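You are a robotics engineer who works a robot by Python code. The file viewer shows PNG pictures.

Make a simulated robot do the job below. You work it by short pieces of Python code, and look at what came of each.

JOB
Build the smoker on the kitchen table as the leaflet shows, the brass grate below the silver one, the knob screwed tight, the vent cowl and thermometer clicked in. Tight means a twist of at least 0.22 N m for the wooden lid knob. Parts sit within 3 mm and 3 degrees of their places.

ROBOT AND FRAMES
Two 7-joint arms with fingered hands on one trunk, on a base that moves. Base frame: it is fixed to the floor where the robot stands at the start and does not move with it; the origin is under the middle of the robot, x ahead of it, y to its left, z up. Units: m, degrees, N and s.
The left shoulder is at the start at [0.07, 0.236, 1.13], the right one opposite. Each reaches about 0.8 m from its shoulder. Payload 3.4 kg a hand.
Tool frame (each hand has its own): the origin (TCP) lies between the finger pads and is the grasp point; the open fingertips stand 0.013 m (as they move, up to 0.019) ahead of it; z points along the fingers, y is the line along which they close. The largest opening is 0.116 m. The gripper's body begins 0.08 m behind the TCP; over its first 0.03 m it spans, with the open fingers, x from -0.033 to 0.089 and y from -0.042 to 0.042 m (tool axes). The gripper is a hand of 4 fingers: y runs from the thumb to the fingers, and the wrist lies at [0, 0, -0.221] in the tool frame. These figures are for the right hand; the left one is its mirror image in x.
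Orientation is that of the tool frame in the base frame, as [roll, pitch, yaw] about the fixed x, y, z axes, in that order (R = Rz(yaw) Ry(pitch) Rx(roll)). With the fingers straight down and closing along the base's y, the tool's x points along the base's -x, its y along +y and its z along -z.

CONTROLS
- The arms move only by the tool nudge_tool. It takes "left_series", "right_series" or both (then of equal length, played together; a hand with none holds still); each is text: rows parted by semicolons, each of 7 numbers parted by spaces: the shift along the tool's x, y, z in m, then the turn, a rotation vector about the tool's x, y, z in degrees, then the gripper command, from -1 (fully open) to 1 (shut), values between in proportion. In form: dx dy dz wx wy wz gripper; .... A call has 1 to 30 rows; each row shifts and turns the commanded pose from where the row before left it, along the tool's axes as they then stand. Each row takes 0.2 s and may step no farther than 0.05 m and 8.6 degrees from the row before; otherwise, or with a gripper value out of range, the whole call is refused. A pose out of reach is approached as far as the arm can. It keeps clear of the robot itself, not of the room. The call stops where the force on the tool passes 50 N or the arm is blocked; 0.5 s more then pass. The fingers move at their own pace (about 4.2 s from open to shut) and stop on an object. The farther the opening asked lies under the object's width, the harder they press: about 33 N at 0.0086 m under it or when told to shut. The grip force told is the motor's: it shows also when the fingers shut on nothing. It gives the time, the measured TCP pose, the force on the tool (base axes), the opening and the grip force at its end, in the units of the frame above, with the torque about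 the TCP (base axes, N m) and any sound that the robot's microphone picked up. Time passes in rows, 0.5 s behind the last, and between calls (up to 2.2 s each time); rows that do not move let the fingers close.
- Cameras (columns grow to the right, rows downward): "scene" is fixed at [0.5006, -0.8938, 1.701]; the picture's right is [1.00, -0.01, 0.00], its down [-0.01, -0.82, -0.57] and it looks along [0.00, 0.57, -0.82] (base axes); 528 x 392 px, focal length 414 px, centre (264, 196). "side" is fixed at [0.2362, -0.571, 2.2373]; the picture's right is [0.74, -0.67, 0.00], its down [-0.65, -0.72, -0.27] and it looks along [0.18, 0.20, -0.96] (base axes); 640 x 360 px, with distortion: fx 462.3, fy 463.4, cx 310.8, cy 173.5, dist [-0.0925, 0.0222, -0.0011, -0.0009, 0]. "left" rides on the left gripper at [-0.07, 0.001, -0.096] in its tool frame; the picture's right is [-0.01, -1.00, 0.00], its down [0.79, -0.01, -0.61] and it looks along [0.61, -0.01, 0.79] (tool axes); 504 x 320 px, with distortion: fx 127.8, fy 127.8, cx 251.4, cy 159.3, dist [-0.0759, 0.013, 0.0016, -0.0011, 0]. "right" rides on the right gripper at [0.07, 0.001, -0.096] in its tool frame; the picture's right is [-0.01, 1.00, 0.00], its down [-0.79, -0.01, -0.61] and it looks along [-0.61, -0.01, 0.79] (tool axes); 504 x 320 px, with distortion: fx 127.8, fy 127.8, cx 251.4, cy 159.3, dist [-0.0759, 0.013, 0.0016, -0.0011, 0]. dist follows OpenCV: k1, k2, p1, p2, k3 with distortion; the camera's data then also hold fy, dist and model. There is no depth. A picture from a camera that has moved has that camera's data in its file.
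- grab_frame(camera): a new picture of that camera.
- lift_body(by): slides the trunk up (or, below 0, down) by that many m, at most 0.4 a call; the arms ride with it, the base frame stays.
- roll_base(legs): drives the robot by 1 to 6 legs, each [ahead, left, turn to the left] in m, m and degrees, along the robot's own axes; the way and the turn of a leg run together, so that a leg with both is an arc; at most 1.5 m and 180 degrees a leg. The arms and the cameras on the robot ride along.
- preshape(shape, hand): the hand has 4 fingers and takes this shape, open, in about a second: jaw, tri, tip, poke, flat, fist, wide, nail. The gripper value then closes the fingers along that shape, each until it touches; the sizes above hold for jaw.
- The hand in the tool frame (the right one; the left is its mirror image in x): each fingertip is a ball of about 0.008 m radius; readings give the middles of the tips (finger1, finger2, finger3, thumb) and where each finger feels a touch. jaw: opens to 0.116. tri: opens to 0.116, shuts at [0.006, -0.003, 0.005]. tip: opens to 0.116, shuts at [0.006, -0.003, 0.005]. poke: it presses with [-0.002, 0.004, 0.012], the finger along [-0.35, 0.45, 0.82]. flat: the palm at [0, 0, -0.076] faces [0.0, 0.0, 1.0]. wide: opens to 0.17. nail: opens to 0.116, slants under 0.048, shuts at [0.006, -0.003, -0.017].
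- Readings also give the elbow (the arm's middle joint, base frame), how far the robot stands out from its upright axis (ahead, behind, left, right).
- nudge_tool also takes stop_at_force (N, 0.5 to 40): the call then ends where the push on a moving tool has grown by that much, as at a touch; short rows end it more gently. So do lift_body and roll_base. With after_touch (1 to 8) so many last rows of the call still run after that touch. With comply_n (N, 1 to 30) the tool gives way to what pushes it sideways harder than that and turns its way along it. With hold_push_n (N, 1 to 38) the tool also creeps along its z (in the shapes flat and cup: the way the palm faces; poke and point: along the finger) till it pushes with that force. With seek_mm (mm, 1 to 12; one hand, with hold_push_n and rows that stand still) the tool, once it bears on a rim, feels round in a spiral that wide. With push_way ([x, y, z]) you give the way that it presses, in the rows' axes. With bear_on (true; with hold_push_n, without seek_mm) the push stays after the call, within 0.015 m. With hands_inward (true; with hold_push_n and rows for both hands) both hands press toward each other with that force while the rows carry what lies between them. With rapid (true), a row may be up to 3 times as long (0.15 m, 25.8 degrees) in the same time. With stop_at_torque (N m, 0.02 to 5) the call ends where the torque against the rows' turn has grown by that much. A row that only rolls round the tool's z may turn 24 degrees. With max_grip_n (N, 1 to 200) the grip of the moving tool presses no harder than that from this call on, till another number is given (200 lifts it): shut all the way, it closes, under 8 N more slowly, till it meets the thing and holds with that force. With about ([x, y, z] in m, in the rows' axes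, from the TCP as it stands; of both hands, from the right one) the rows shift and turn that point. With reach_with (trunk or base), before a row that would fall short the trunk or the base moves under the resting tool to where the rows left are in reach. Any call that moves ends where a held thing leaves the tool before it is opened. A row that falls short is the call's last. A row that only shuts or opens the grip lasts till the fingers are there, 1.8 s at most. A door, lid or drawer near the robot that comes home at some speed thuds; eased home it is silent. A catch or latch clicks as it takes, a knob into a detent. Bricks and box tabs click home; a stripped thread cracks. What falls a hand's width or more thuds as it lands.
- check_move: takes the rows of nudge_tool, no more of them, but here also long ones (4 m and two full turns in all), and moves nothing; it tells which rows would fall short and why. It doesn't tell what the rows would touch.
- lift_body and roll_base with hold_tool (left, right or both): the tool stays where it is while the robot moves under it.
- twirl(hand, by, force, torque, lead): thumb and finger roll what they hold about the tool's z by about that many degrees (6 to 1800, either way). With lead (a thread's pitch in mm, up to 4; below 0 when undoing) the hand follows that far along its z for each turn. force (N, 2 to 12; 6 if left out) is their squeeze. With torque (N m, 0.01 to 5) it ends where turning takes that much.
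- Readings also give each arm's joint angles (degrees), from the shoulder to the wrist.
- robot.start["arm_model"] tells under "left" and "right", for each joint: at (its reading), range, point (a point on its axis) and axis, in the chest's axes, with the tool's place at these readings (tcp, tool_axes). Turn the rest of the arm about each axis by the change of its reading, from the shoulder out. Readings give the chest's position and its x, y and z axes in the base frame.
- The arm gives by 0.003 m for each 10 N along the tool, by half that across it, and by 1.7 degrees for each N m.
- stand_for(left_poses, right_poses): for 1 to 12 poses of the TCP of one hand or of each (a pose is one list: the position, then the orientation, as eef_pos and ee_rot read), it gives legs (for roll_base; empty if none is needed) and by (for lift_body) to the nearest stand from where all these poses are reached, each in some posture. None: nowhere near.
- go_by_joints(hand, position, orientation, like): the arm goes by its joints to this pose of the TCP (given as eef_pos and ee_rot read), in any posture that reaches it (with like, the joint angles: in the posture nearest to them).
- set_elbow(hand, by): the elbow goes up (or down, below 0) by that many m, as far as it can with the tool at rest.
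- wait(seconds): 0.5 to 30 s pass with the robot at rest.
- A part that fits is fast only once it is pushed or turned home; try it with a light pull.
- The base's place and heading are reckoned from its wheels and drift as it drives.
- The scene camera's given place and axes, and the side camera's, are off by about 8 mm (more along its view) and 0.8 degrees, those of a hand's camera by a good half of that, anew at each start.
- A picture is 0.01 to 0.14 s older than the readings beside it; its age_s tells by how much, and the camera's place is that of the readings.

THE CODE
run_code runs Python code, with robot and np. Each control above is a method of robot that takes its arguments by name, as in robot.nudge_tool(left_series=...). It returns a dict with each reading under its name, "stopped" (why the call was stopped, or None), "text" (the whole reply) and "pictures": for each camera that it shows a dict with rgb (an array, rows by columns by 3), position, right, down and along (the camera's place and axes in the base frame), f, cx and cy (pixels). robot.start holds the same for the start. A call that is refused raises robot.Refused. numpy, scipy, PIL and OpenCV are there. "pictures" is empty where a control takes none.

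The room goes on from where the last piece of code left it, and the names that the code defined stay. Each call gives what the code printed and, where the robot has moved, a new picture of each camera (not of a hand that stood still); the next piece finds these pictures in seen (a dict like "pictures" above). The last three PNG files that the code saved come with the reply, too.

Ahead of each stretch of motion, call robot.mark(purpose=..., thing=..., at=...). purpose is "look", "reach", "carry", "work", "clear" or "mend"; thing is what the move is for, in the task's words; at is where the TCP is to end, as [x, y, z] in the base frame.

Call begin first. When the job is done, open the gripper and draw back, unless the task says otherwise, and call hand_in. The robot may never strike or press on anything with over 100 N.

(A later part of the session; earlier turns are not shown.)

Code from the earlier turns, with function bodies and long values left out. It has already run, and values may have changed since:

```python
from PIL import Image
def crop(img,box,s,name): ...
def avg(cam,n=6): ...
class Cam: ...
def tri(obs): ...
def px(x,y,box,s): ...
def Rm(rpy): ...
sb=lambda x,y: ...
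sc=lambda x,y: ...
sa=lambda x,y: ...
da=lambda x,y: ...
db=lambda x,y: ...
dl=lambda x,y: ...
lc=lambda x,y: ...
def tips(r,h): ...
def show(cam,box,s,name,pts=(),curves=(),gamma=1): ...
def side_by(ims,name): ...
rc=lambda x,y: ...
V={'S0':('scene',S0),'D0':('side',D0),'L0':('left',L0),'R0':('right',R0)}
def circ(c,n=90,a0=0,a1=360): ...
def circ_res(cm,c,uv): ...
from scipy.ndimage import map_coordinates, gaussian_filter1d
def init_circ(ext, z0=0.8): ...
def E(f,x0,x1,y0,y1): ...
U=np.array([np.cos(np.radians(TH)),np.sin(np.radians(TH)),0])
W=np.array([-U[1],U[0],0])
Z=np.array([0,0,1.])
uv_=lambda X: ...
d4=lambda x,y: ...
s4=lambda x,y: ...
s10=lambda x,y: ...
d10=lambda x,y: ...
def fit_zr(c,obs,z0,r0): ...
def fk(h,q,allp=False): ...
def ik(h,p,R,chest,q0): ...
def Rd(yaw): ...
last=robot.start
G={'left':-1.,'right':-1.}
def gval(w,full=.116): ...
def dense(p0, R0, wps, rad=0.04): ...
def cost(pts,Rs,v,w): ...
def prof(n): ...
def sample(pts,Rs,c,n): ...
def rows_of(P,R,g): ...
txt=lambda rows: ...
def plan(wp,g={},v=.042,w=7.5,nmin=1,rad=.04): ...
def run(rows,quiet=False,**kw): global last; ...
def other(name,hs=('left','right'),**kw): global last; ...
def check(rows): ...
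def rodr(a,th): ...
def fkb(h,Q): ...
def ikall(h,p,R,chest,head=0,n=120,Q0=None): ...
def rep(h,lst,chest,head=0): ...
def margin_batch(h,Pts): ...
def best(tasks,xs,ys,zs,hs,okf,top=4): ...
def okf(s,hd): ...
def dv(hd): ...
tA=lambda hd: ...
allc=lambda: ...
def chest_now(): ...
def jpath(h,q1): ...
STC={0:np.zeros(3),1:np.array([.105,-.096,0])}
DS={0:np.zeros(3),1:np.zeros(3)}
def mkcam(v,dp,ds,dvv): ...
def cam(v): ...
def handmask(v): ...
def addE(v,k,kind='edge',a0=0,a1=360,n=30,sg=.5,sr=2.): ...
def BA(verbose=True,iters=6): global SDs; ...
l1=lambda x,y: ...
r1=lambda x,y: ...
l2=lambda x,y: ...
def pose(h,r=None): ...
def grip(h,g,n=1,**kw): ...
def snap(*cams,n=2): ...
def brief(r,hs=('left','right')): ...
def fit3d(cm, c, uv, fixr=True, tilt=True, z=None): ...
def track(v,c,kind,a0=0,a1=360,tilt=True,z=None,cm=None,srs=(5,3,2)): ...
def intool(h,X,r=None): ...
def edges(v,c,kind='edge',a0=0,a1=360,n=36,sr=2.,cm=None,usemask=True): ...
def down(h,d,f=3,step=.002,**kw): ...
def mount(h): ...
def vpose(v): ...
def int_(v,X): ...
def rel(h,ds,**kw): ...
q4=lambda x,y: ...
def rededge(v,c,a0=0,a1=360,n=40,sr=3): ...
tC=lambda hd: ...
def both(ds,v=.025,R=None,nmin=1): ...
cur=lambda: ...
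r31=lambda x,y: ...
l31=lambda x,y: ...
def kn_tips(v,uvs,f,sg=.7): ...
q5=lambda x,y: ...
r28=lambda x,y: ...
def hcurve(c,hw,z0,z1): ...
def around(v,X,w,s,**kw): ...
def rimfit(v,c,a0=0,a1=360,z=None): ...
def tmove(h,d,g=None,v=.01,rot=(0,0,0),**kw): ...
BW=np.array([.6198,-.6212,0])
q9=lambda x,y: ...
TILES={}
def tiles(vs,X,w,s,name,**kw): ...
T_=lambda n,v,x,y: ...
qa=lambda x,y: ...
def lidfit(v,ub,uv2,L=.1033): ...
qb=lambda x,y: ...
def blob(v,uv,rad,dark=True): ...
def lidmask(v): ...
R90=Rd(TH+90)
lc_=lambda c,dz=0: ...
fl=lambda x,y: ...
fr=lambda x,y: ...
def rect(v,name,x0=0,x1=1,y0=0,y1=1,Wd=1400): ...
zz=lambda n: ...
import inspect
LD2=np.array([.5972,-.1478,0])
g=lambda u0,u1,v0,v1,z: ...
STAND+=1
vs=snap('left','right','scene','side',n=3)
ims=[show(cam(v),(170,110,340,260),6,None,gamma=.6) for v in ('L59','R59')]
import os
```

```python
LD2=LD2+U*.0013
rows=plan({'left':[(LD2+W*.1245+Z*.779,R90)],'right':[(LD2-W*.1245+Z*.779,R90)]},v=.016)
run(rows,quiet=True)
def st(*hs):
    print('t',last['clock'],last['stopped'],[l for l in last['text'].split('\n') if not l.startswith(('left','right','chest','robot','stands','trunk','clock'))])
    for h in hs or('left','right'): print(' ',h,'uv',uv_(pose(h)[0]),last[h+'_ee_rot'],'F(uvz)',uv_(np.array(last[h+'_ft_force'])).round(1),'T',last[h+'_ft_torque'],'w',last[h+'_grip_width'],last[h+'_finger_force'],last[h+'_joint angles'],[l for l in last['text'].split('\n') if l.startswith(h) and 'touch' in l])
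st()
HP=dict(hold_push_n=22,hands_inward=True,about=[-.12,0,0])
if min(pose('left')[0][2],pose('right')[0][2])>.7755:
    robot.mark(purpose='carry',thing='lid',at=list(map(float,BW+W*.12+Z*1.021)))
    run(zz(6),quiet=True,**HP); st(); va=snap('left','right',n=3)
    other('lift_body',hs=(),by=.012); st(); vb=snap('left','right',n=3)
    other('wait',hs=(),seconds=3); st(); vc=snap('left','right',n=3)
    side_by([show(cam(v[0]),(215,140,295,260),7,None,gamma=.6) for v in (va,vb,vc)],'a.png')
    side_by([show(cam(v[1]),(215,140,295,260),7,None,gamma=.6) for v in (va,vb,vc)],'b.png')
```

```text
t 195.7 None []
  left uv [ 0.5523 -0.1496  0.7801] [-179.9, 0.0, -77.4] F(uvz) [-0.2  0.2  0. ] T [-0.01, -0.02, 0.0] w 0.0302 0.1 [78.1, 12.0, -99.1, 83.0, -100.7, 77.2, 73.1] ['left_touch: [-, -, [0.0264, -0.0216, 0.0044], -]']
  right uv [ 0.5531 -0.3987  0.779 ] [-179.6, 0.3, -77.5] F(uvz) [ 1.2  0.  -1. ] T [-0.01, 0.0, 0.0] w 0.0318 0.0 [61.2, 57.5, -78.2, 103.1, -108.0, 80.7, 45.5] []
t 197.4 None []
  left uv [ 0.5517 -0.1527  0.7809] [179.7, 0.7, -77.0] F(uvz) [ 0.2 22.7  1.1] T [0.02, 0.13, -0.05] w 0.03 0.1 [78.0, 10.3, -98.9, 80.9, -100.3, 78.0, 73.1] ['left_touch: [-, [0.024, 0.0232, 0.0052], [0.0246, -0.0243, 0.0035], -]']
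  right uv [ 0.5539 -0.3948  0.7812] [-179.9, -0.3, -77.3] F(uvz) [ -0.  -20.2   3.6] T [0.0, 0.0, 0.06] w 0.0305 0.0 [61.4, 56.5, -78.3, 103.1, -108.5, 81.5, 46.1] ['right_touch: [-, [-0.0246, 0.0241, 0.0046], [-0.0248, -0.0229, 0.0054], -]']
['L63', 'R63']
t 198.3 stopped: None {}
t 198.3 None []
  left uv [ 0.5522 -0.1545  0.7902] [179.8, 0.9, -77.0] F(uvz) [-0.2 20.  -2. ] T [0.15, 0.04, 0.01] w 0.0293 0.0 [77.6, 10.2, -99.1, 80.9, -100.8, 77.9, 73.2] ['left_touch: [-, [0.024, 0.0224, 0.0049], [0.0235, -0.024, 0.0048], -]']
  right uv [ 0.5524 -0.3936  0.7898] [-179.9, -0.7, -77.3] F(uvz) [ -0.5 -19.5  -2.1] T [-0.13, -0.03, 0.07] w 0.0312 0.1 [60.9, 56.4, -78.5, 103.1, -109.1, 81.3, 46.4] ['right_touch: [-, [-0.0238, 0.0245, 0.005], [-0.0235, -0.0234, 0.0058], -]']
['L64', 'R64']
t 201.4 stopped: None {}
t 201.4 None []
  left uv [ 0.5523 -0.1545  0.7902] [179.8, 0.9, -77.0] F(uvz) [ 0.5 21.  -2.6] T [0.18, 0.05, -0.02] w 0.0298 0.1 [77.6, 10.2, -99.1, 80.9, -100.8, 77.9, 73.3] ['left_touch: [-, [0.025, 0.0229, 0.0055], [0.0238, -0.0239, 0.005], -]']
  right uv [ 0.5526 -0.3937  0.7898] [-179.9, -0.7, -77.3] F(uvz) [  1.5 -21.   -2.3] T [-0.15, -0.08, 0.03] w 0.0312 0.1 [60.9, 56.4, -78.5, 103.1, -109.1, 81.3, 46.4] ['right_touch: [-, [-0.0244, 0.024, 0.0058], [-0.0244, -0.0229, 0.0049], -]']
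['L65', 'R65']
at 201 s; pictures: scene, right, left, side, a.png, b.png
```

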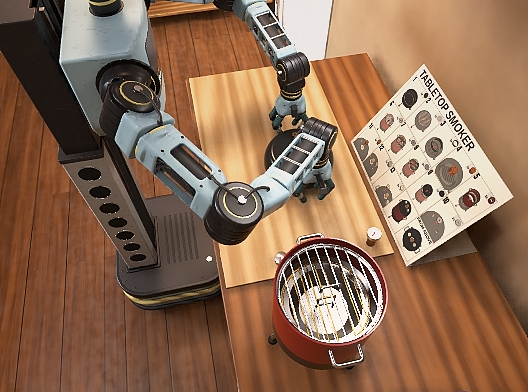

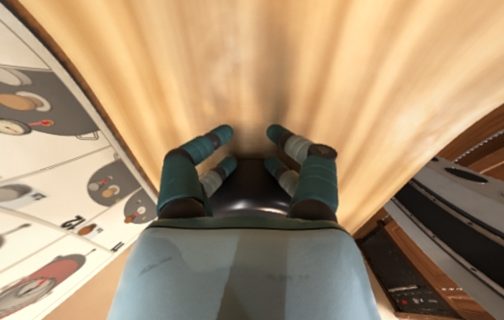

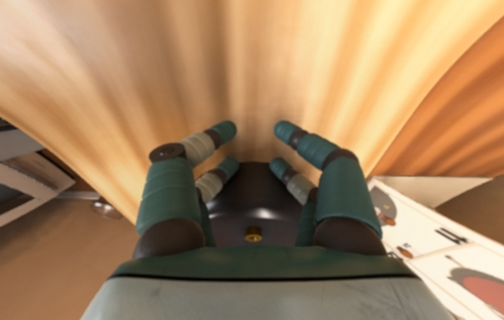

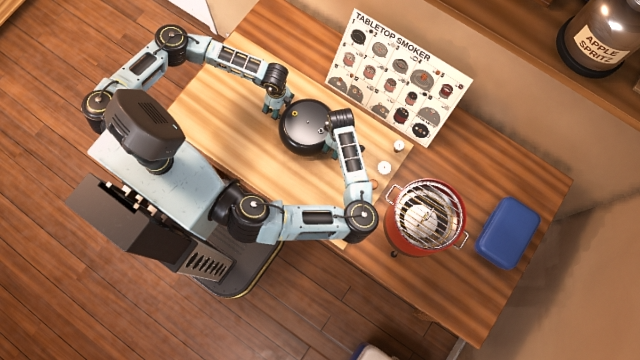

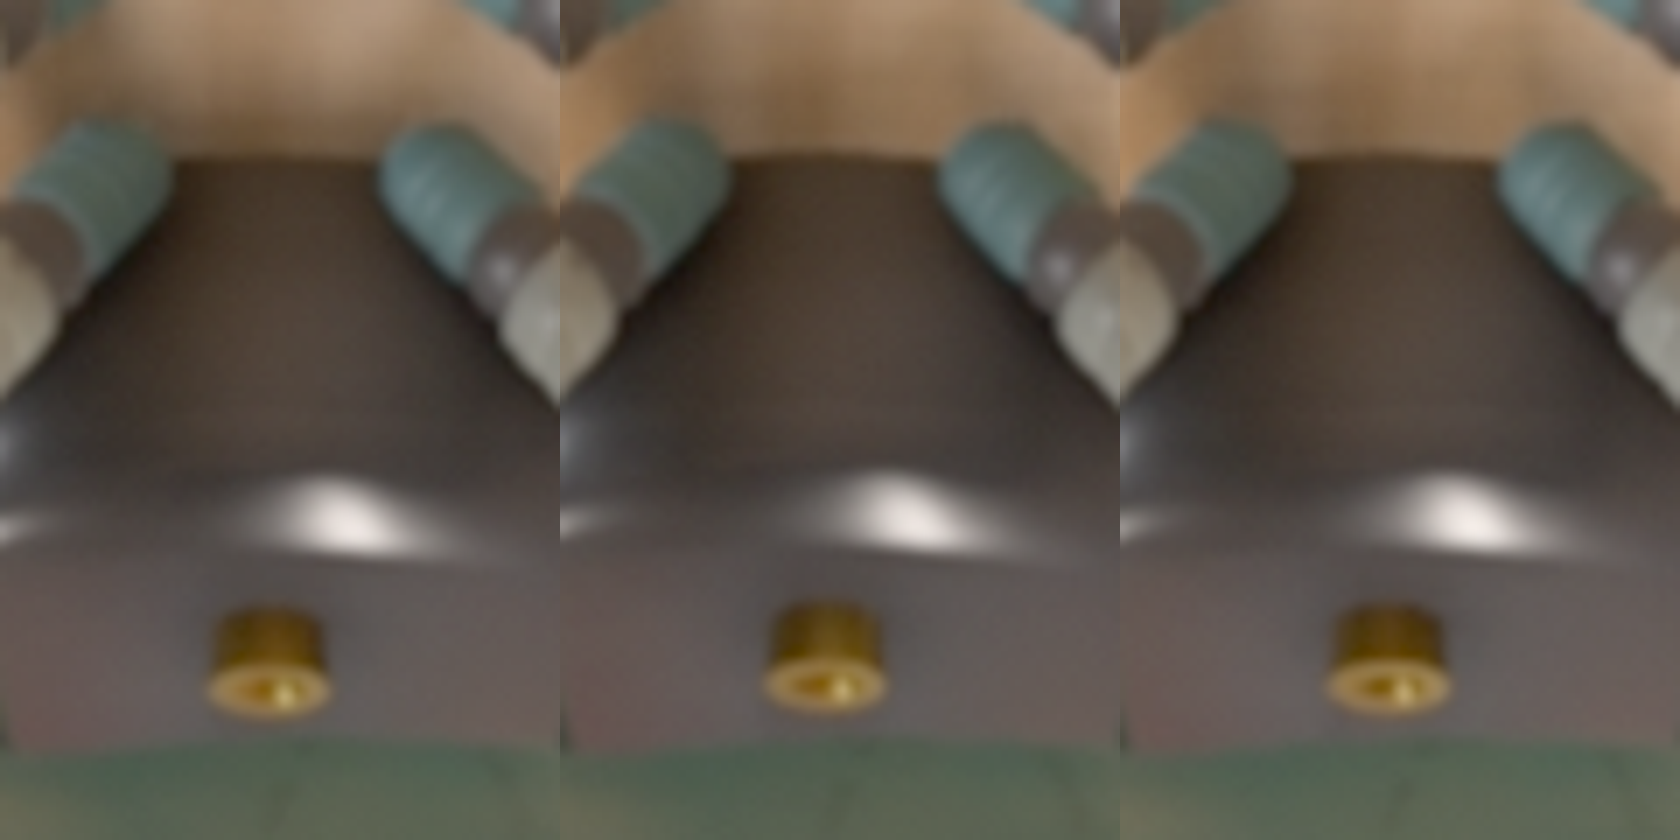

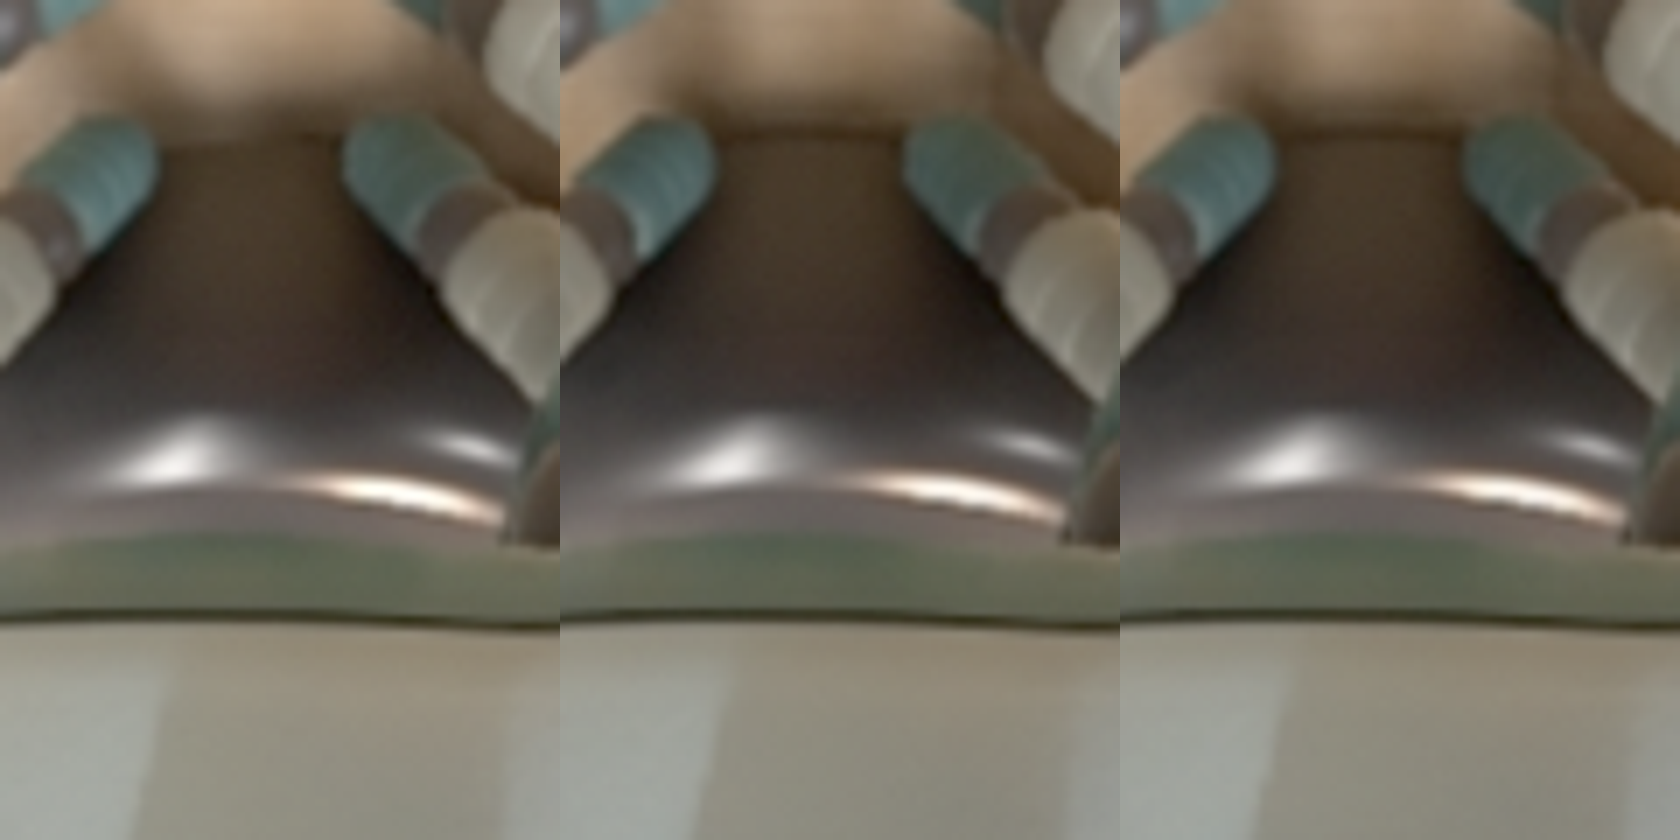

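```python
other('lift_body',hs=(),by=.268); st()
sq=lambda:(uv_(np.array(last['left_ft_force']))[1]-uv_(np.array(last['right_ft_force']))[1])/2
mid=lambda:(pose('left')[0]+pose('right')[0])/2
vd=snap('left','right',n=2)
import cv2
def shift(v0,v1,box):
    a,b=[V[v][1]['rgb'][box[1]:box[3],box[0]:box[2]].astype(np.float32).mean(2) for v in(v0,v1)]
    M=np.eye(2,3,dtype=np.float32); cc,M=cv2.findTransformECC(a,b,M,cv2.MOTION_TRANSLATION,(3,100,1e-6),None,1); return M[:,2],cc
s=shift(vc[0],vd[0],(238,220,270,245)); print(s,sq())
if sq()>15 and abs(s[0][1])<1 and not last['stopped']:
    d=BW-mid(); hd=np.radians(last['robot x, y, heading'][2]); leg=[float(d[0]*np.cos(hd)+d[1]*np.sin(hd)),float(-d[0]*np.sin(hd)+d[1]*np.cos(hd)),0]; print(leg)
    other('roll_base',hs=(),legs=[leg])
    prev=STAND; STAND+=1; STC[STAND]=np.r_[last['robot x, y, heading'][:2],0]; DS[STAND]=DS[prev].copy(); print(uv_(STC[STAND]),last['robot x, y, heading']); st()
    ve=snap('left','right','scene','side',n=3); print(shift(vc[0],ve[0],(238,220,270,245)),uv_(mid()-BW))
    dz=mid()[2]-.7815
    tiles(ve[2:],BW+Z*1.05,80,6,'a',curves=lc_(mid()*[1,1,0],dz)+[circ(np.r_[BW[:2],1.011,.0985],60)])
    side_by([show(cam(v),(175,80,335,250),6,None,gamma=.7,curves=[circ(np.r_[BW[:2],1.011,.0985],120)]) for v in ve[:2]],'b.png')
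```

```text
t 205.2 stopped: None {}
t 205.2 None []
  left uv [ 0.5534 -0.1557  1.0571] [179.8, 0.9, -77.0] F(uvz) [-0.1 20.4 -1.2] T [0.17, 0.04, 0.0] w 0.0297 0.1 [77.8, 10.2, -99.4, 80.9, -100.5, 77.6, 73.3] ['left_touch: [-, [0.0238, 0.0231, 0.0053], [0.0243, -0.024, 0.0052], -]']
  right uv [ 0.5533 -0.3944  1.0577] [-179.9, -0.7, -77.3] F(uvz) [  0.3 -20.5  -2.3] T [-0.15, -0.09, 0.09] w 0.0312 0.0 [61.0, 56.4, -78.6, 103.0, -109.1, 81.3, 46.4] ['right_touch: [-, [-0.0242, 0.0244, 0.0063], [-0.0237, -0.0235, 0.0053], -]']
['L66', 'R66']
(array([-0.4694, -0.0901], dtype=float32), 0.877447326260909) 20.44601679714482
[-0.08234231210356692, -0.4666749983225106, 0]
t 222.7 stopped: None {}
[ 0.013  -0.6061  0.    ] [0.1449, -0.5887, 12.9]
t 222.7 None []
  left uv [ 0.4703 -0.6185  1.0567] [179.9, 0.9, -76.9] F(uvz) [ 0.6 20.6 -2.4] T [0.2, 0.05, 0.01] w 0.0294 0.1 [77.9, 10.2, -99.4, 81.0, -100.5, 77.6, 73.4] ['left_touch: [-, [0.0241, 0.0232, 0.0053], [0.0236, -0.0231, 0.0045], -]']
  right uv [ 0.4735 -0.859   1.058 ] [-179.9, -0.6, -77.1] F(uvz) [ -0.1 -20.6  -1.6] T [-0.16, -0.05, 0.03] w 0.0308 0.1 [61.0, 56.5, -78.5, 103.2, -109.0, 81.4, 46.4] ['right_touch: [-, [-0.0233, 0.0241, 0.006], [-0.0247, -0.0226, 0.0051], -]']
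['L67', 'R67', 'S67', 'D67']
(array([-0.9392, -0.4128], dtype=float32), 0.8812001927477452) [0.0025 0.0027 1.0573]
at 223 s; pictures: scene, right, left, side, a.png, b.png
```

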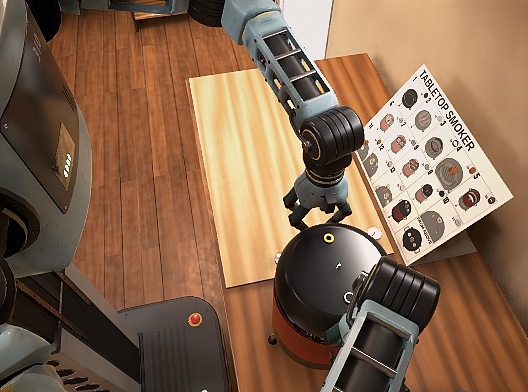

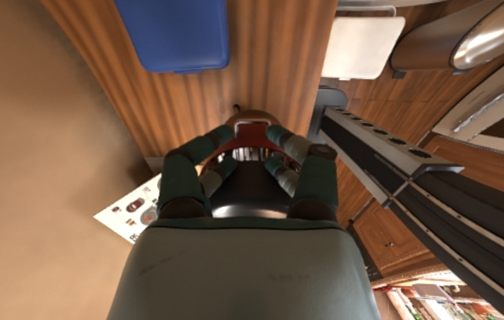

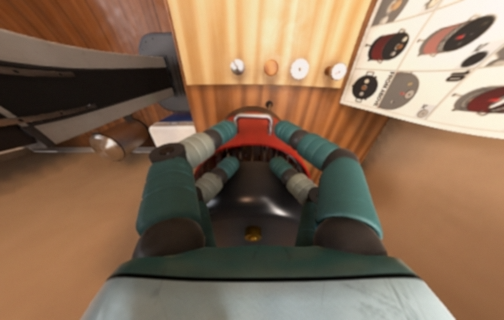

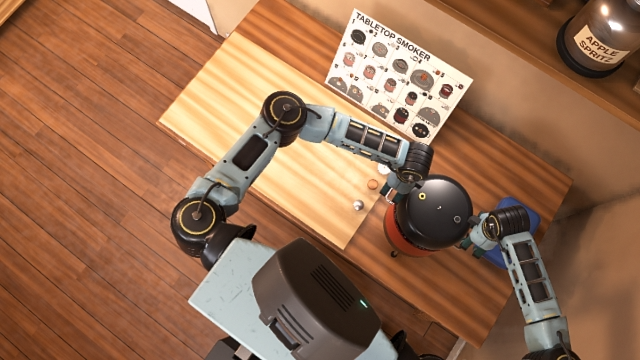

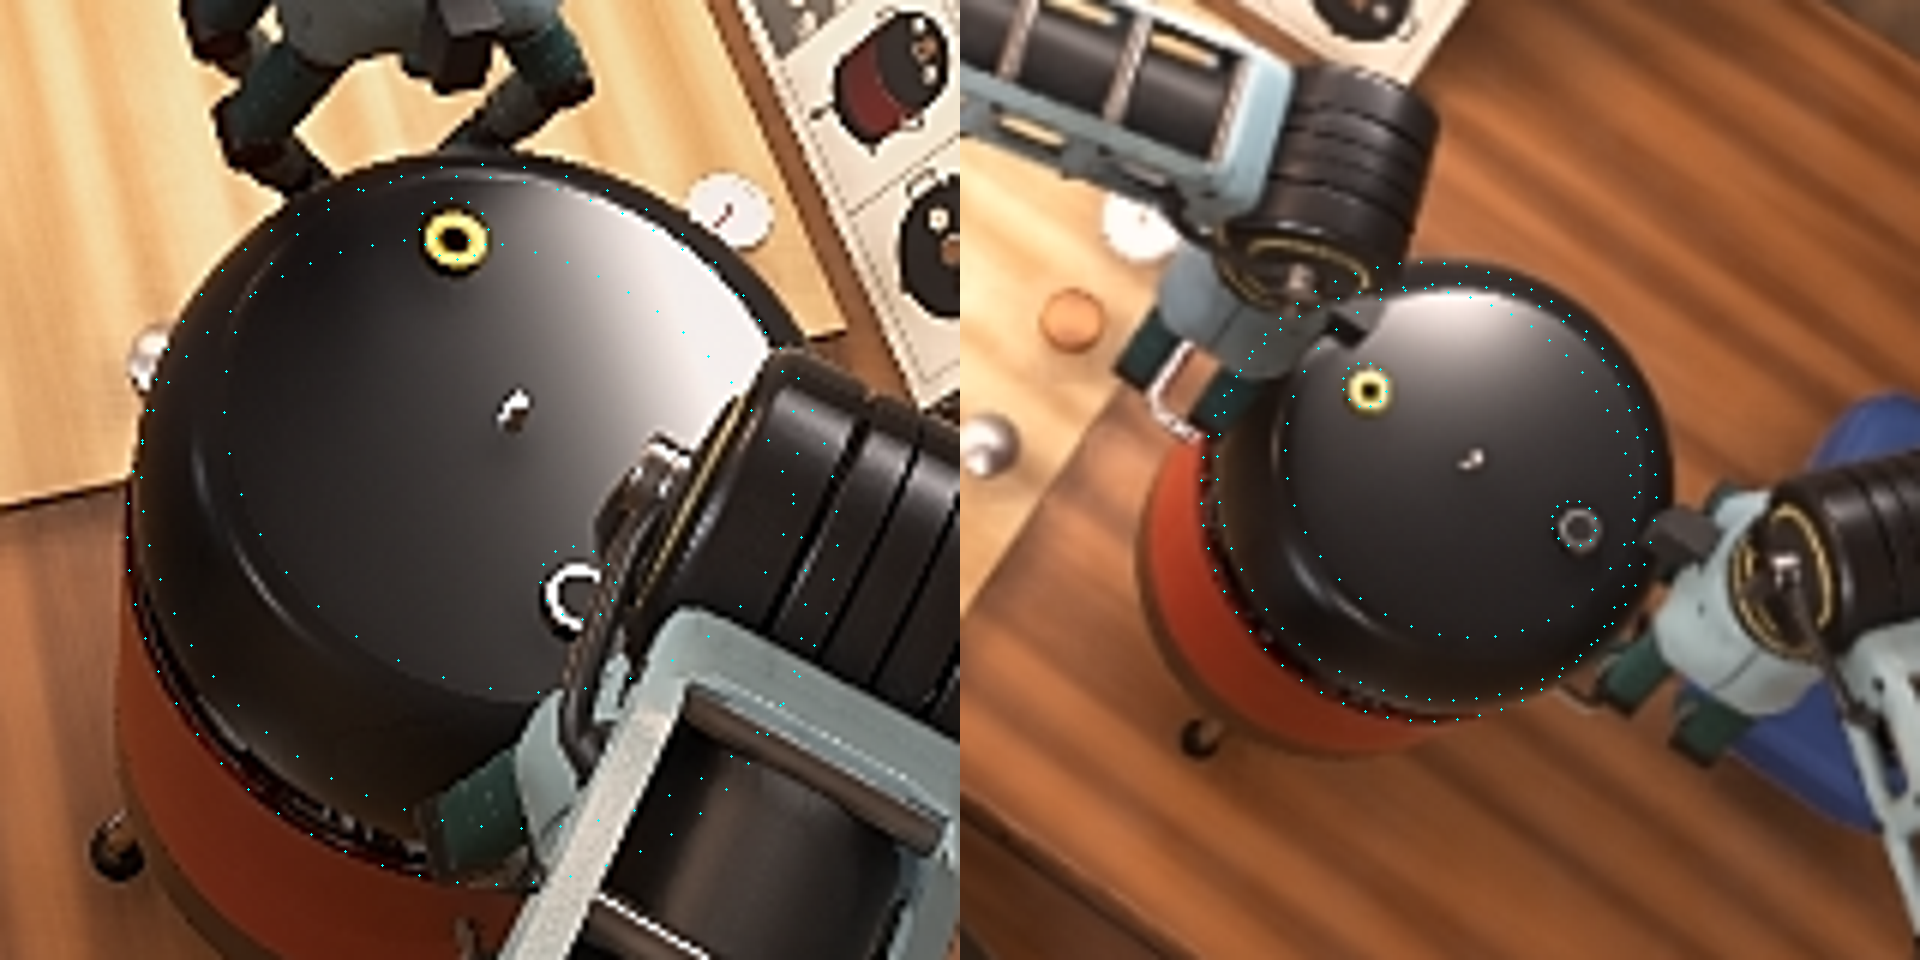

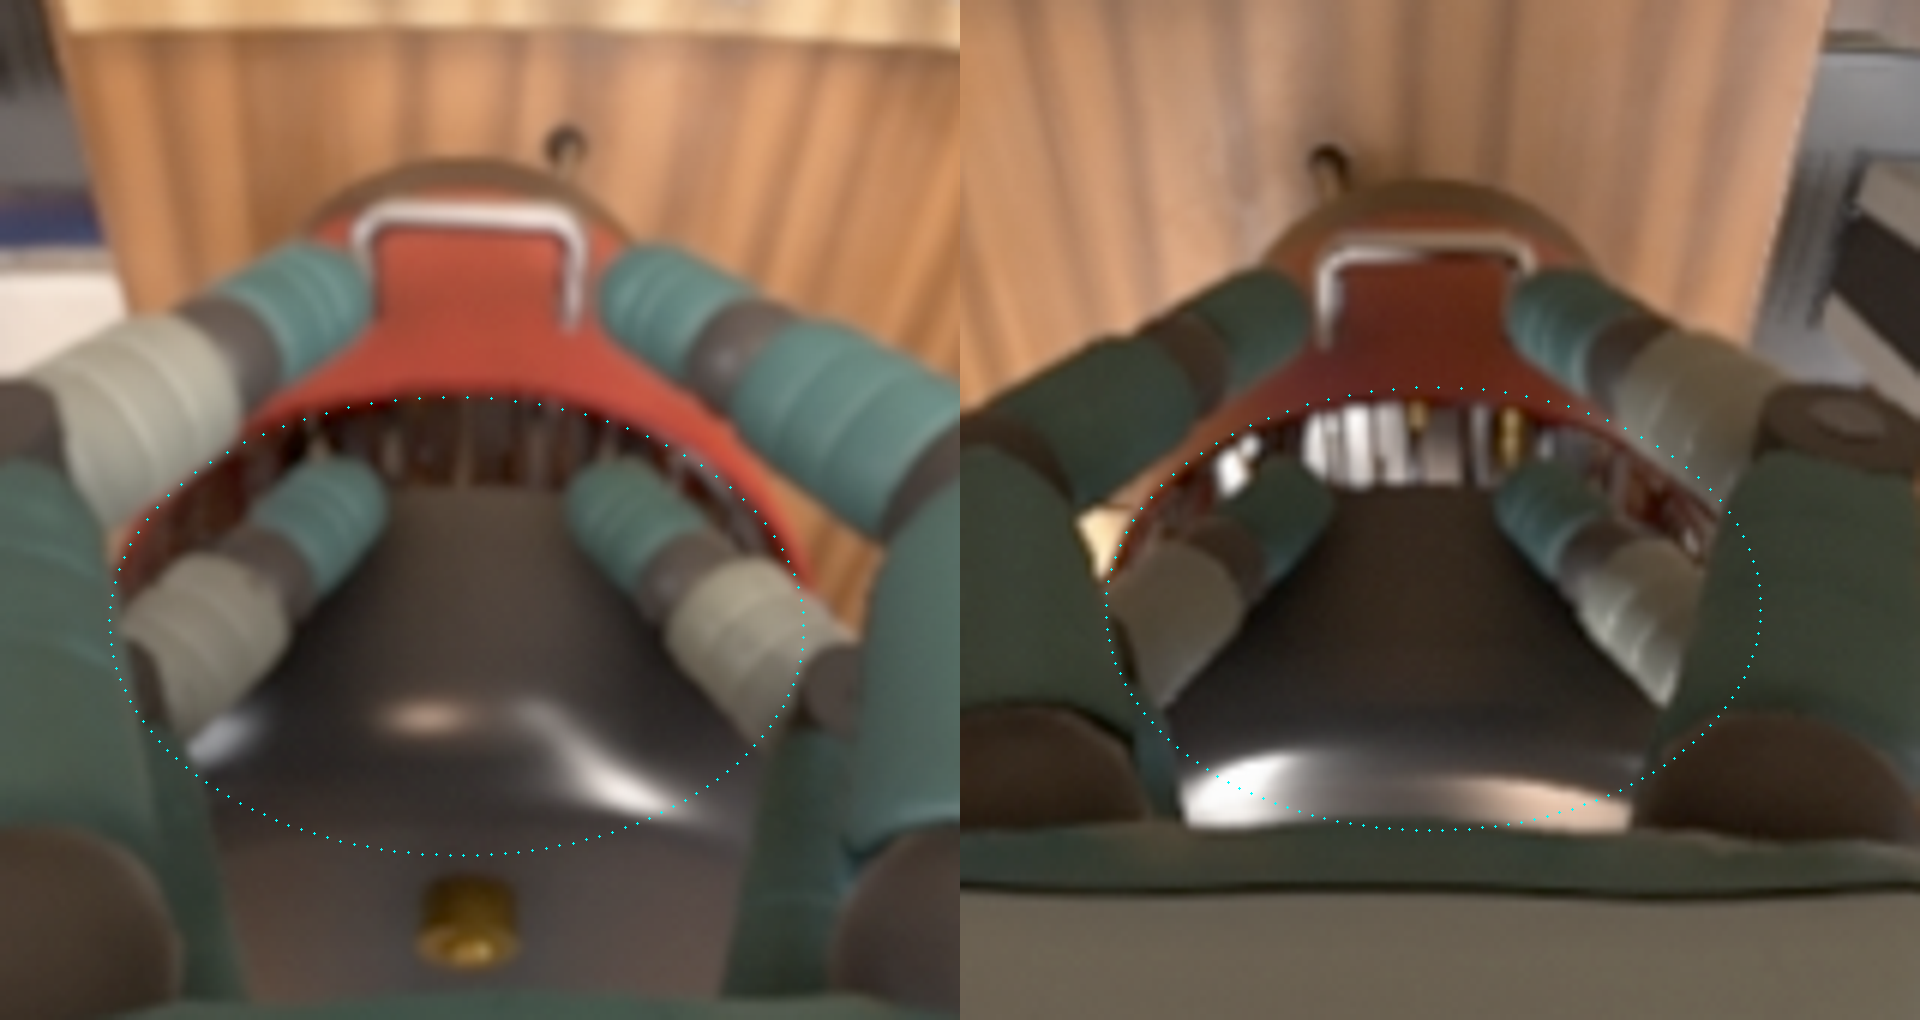

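```python
b=[(cam(v),blob(v,TILES['a',v](*p),r)) for v,p,r in(('S67',(456,239),3.6),('D67',(1370,390),2.4))]
Pb,e=tri(b); print('brass',uv_(Pb-BW),e)
def ringfit(v,X,r):
    cm=cam(v); im=V[v][1]['rgb'].astype(float).mean(2); best=[]
    for dx in np.arange(-.004,.0041,.0002):
        for dy in np.arange(-.004,.0041,.0002):
            q=cm.proj(circ(np.r_[X+[dx,dy,0],r],32)); best.append((np.log(map_coordinates(im,[q[:,1],q[:,0]],order=1)+20).mean(),dx,dy))
    s,dx,dy=max(best); return X+[dx,dy,0]
for v in('S67','D67'):
    A=ringfit(v,Pb,.0065); B=ringfit(v,Pb-W*.1033+U*.002,.0079); print(v,uv_(A-BW),uv_(B-BW),uv_((A+B)/2-BW),np.degrees(np.arctan2(-(A-B)[0],(A-B)[1])),np.linalg.norm(A-B))
Ps,e=tri([(cam(v),TILES['a',v](*p)) for v,p in(('S67',(519,399)),('D67',(1477,456)))]); print('stud top',uv_(Ps-BW),e)
for v in('S62','D62','S57','D57'):
    c,res,n=rimfit(v,np.r_[BW[:2],1.011,.0985],z=1.011); print(v,uv_(c[:3]-BW),res,n)
tiles(['S62','D62'],BW+Z*1.0,80,6,'a',curves=[circ(np.r_[BW[:2],1.011,.0985],90)],pts=[BW+W*s*.119+U*t*.024+Z*.975 for s in(-1,1) for t in(-1,0,1)])
```

```text
brass [0.0015 0.051  1.1002] [ 0.0011 -0.0005 -0.0009  0.0016]
S67 [0.0019 0.0511 1.1002] [ 0.0023 -0.053   1.1002] [ 0.0021 -0.0009  1.1002] 12.804585269509994 0.10416636362594585
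D67 [0.0016 0.0516 1.1002] [ 0.0018 -0.0527  1.1002] [ 0.0017 -0.0005  1.1002] 12.673122461545848 0.10431733923427554
stud top [0.0023 0.0001 1.1052] [-0.061   0.0264  0.0527 -0.0921]
S62 [-0.0025 -0.0013  1.011 ] 0.7569846508604511 70
D62 [-0.0022 -0.0001  1.011 ] 0.49484308229238994 50
S57 [-0.0024 -0.0012  1.011 ] 0.6956453031862209 70
D57 [-0.0021 -0.0001  1.011 ] 0.45726858734924936 47
at 223 s; pictures: a.png
```

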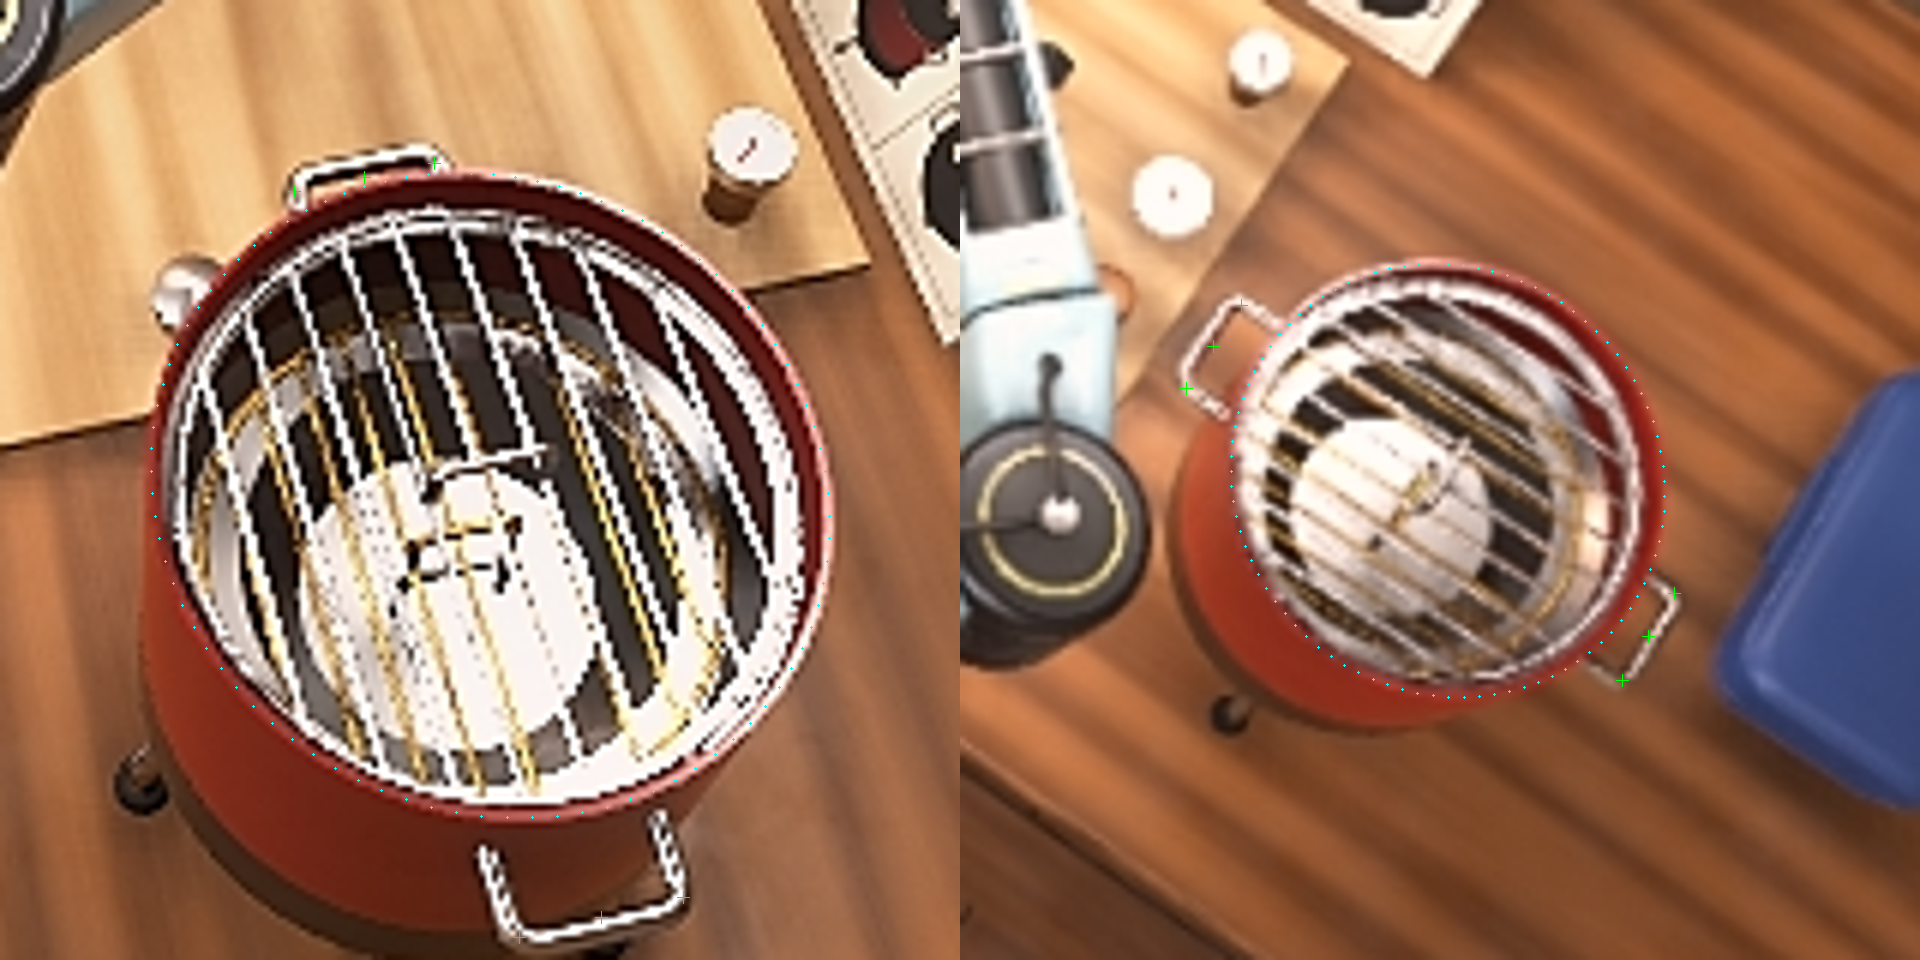

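```python
other('lift_body',hs=(),by=-.017)
run(both([tuple(-U*.002-Z*.003)],v=.002,R=R90),quiet=True,**HP); st()
vf=snap('left','right','scene','side',n=3)
def lidmeas(vS,vD,z):
    ob=[(cam(v),cam(v).proj(ringfit(v,BW+W*.0517+Z*z,.0065))) for v in(vS,vD)]; ov=[(cam(v),cam(v).proj(ringfit(v,BW-W*.0517+Z*z,.0079))) for v in(vS,vD)]
    A,B=tri(ob)[0],tri(ov)[0]; print('brass',uv_(A-BW),'vent',uv_(B-BW),'mid',uv_((A+B)/2-BW),'yaw',np.degrees(np.arctan2(-(A-B)[0],(A-B)[1])).round(2)); return A,B
lidmeas(vf[2],vf[3],1.080)
dz=mid()[2]-.7815
tiles(vf[2:],BW+Z*1.03,80,6,'a',curves=lc_(BW,dz)+[circ(np.r_[BW[:2],1.011,.0985],60)],gamma=.7)
side_by([show(cam(v),(215,130,295,190),12,None,gamma=.6) for v in vf[:2]],'b.png')
```

```text
t 223.5 stopped: None {}
t 224.8 None []
  left uv [ 0.4684 -0.6194  1.0375] [179.8, 0.9, -76.8] F(uvz) [-1.  22.5 -1.3] T [0.17, 0.02, 0.02] w 0.0297 0.0 [77.5, 10.1, -99.5, 81.0, -100.9, 77.5, 73.6] ['left_touch: [-, [0.0243, 0.0232, 0.0052], [0.0236, -0.0228, 0.0051], -]']
  right uv [ 0.4704 -0.8587  1.0382] [-179.8, -0.7, -77.0] F(uvz) [ -0.2 -22.5  -1.4] T [-0.2, -0.06, 0.08] w 0.0308 0.1 [60.4, 56.5, -78.3, 103.3, -109.5, 81.2, 46.5] ['right_touch: [-, [-0.024, 0.024, 0.0058], [-0.0241, -0.0221, 0.0049], -]']
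['L68', 'R68', 'S68', 'D68']
brass [0.0007 0.0515 1.0794] vent [ 0.0008 -0.0524  1.0797] mid [ 0.0008 -0.0004  1.0796] yaw 12.63
at 225 s; pictures: scene, right, left, side, a.png, b.png
```

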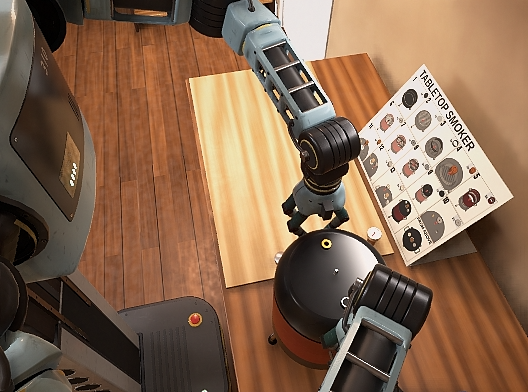

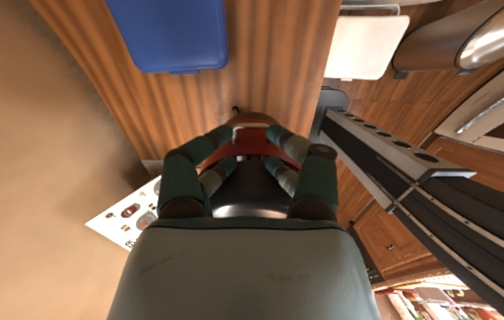

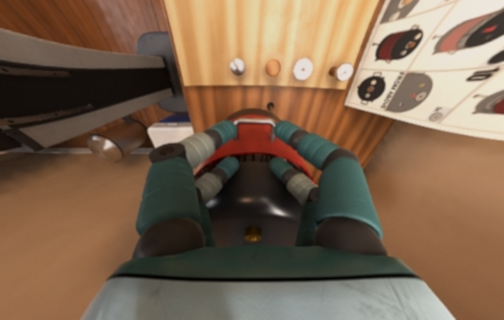

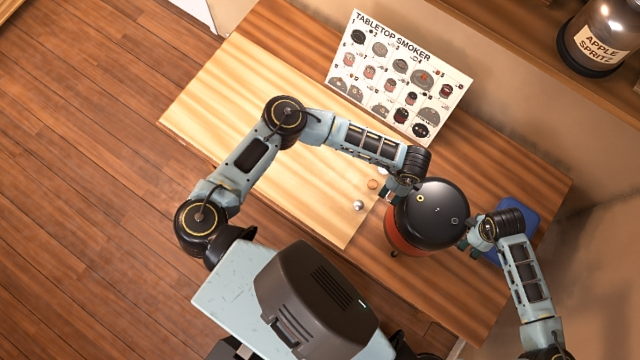

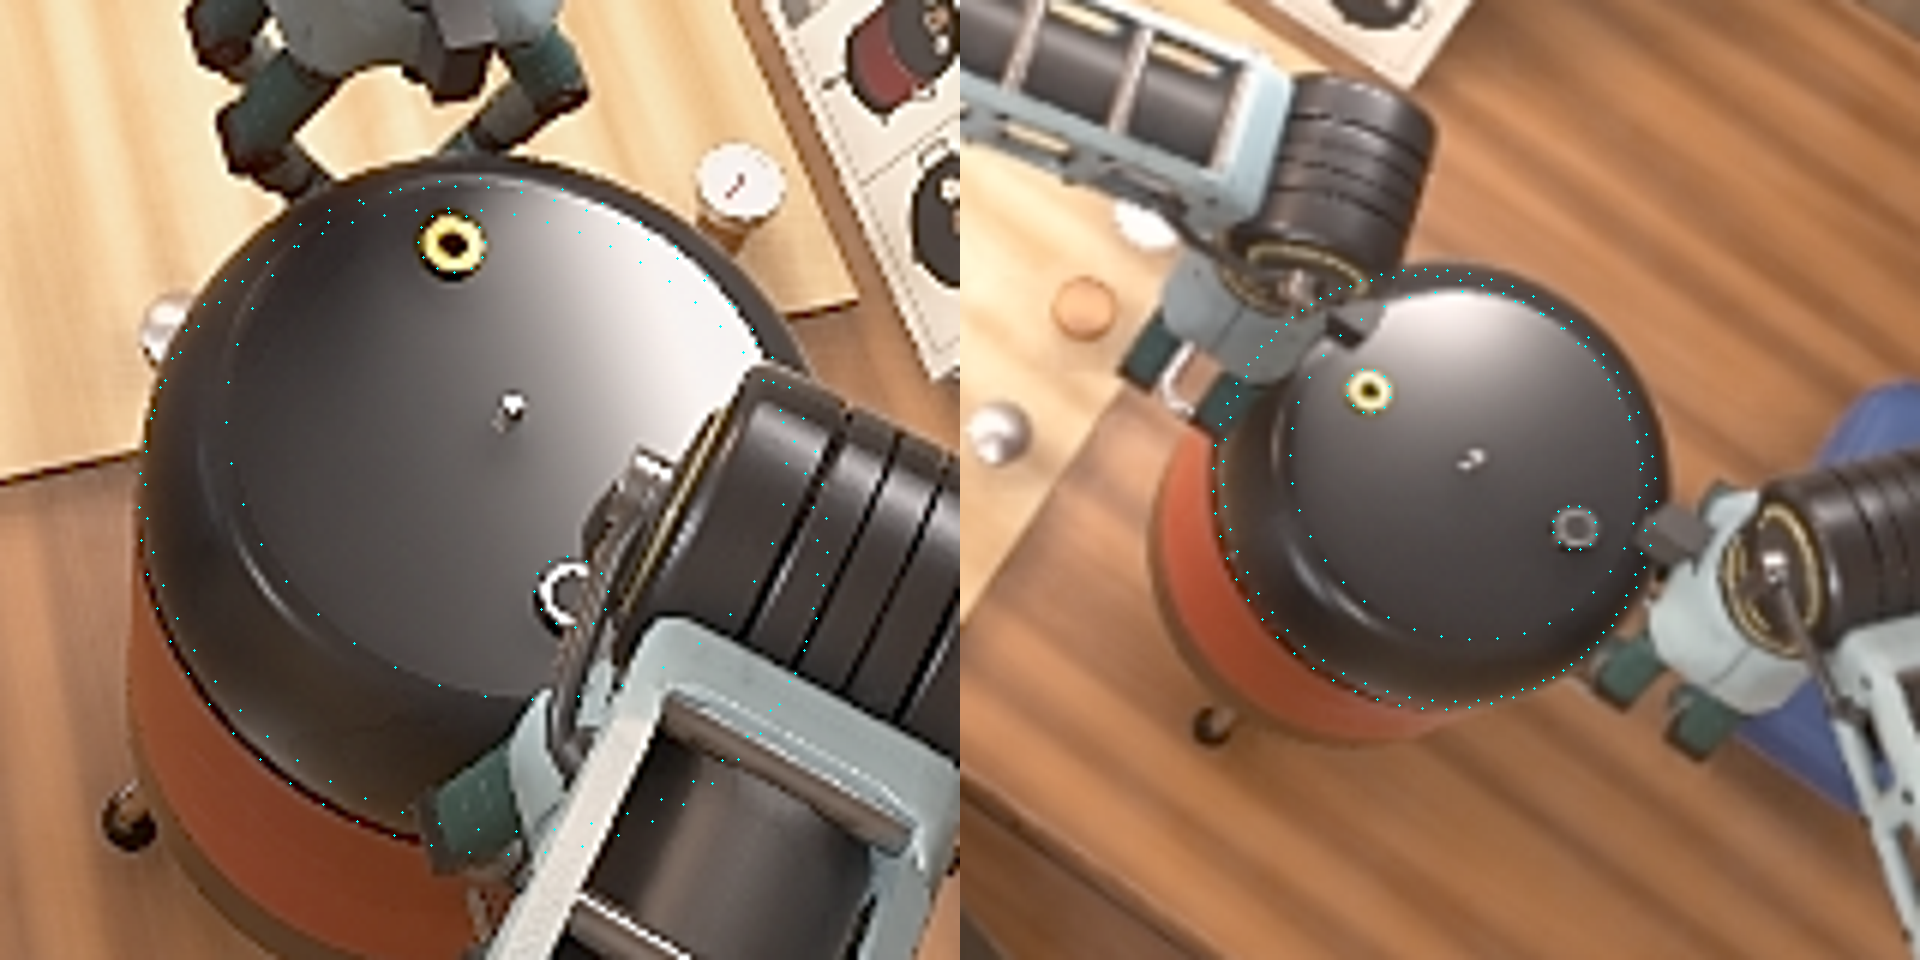

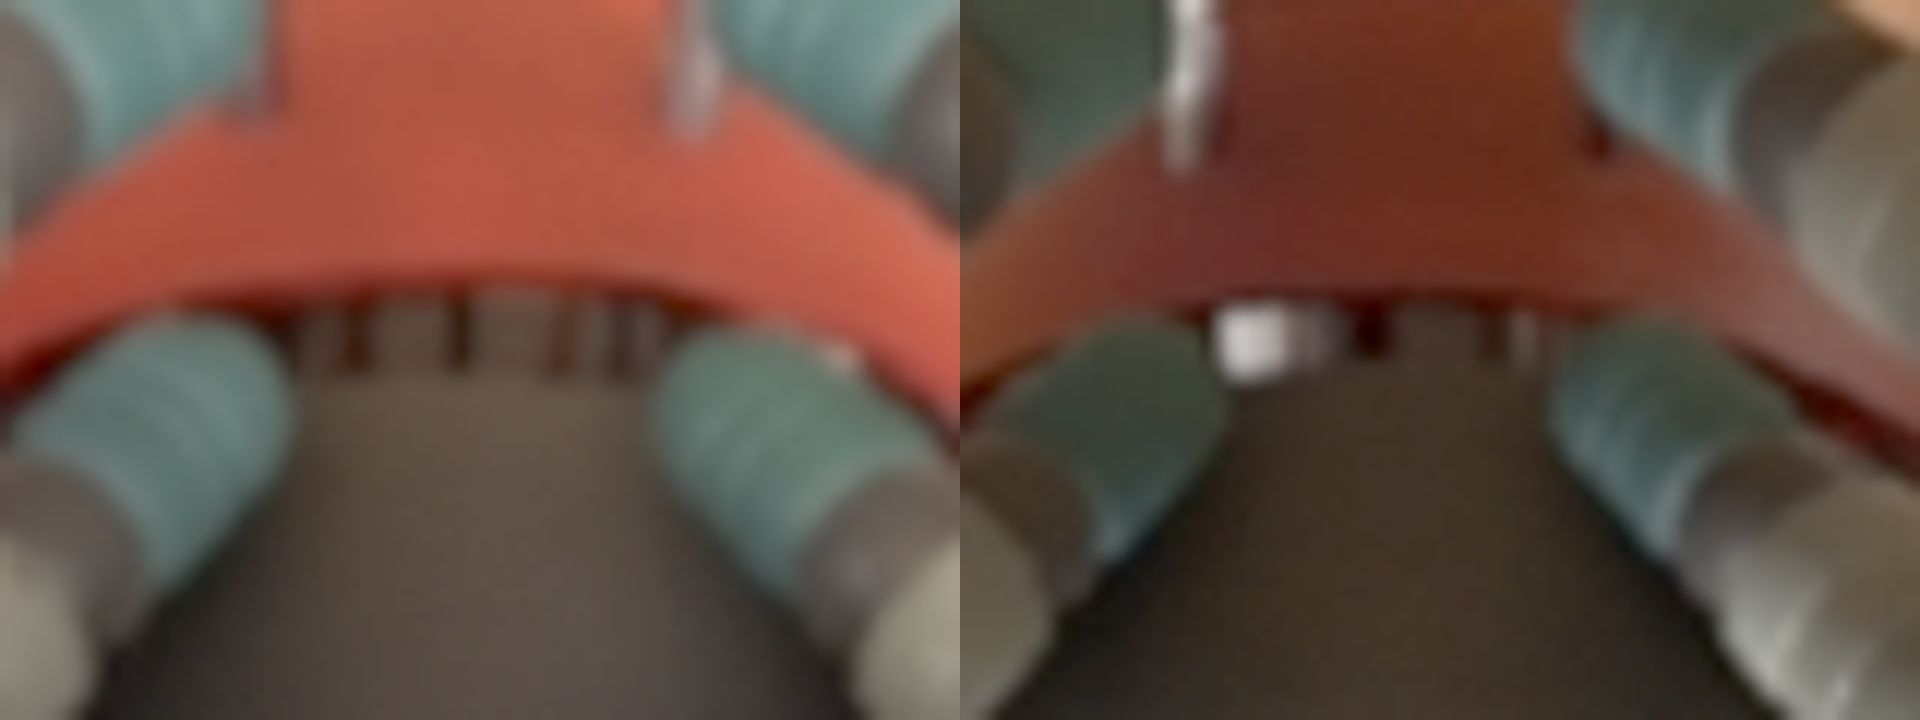

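```python
ds=[-U*.0007+W*.0007-Z*.0015]+[-Z*.0018]*8
rows={h:[np.r_[R90.T@d,0,0,0,G[h]] for d in ds] for h in('left','right')}
try: run(rows,quiet=True,stop_at_force=6,**HP)
except robot.Refused as e:
    print(e); run(rows,quiet=True,**HP)
st()
vf=snap('left','right','scene','side',n=3)
lidmeas(vf[2],vf[3],mid()[2]+.0425)
tiles(vf[2:],BW+Z*1.03,80,6,'a',gamma=.7)
side_by([show(cam(v),(215,130,295,190),12,None,gamma=.6) for v in vf[:2]],'b.png')
```

```text
t 227.6 stopped in row 9 (left hand): the force on the tool changed by as much as was asked; the commanded pose now lies on the row's line, as far along as the tool got ["stopped in row 9 (left hand): the force on the tool changed by as much as was asked; the commanded pose now lies on the row's line, as far along as the tool got"]
  left uv [ 0.4684 -0.6161  1.0244] [179.8, 1.0, -76.8] F(uvz) [-0.2  4.5 -0.7] T [0.05, 0.0, -0.02] w 0.0297 0.1 [76.2, 9.9, -100.4, 79.7, -101.8, 76.2, 73.1] ['left_touch: [-, [0.025, 0.0219, 0.0051], [0.0244, -0.0221, 0.0046], -]']
  right uv [ 0.468  -0.8578  1.0223] [180.0, -0.7, -77.0] F(uvz) [-0.7 -4.5  2. ] T [0.01, -0.02, -0.03] w 0.0305 0.0 [59.0, 55.7, -79.0, 101.8, -110.7, 79.5, 46.3] ['right_touch: [-, [-0.0242, 0.0216, 0.0048], [-0.0251, -0.023, 0.0054], -]']
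['L69', 'R69', 'S69', 'D69']
brass [-0.0004  0.0528  1.0653] vent [ 0.0002 -0.0514  1.0648] mid [-0.0001  0.0007  1.065 ] yaw 12.94
at 228 s; pictures: scene, right, left, side, a.png, b.png
```

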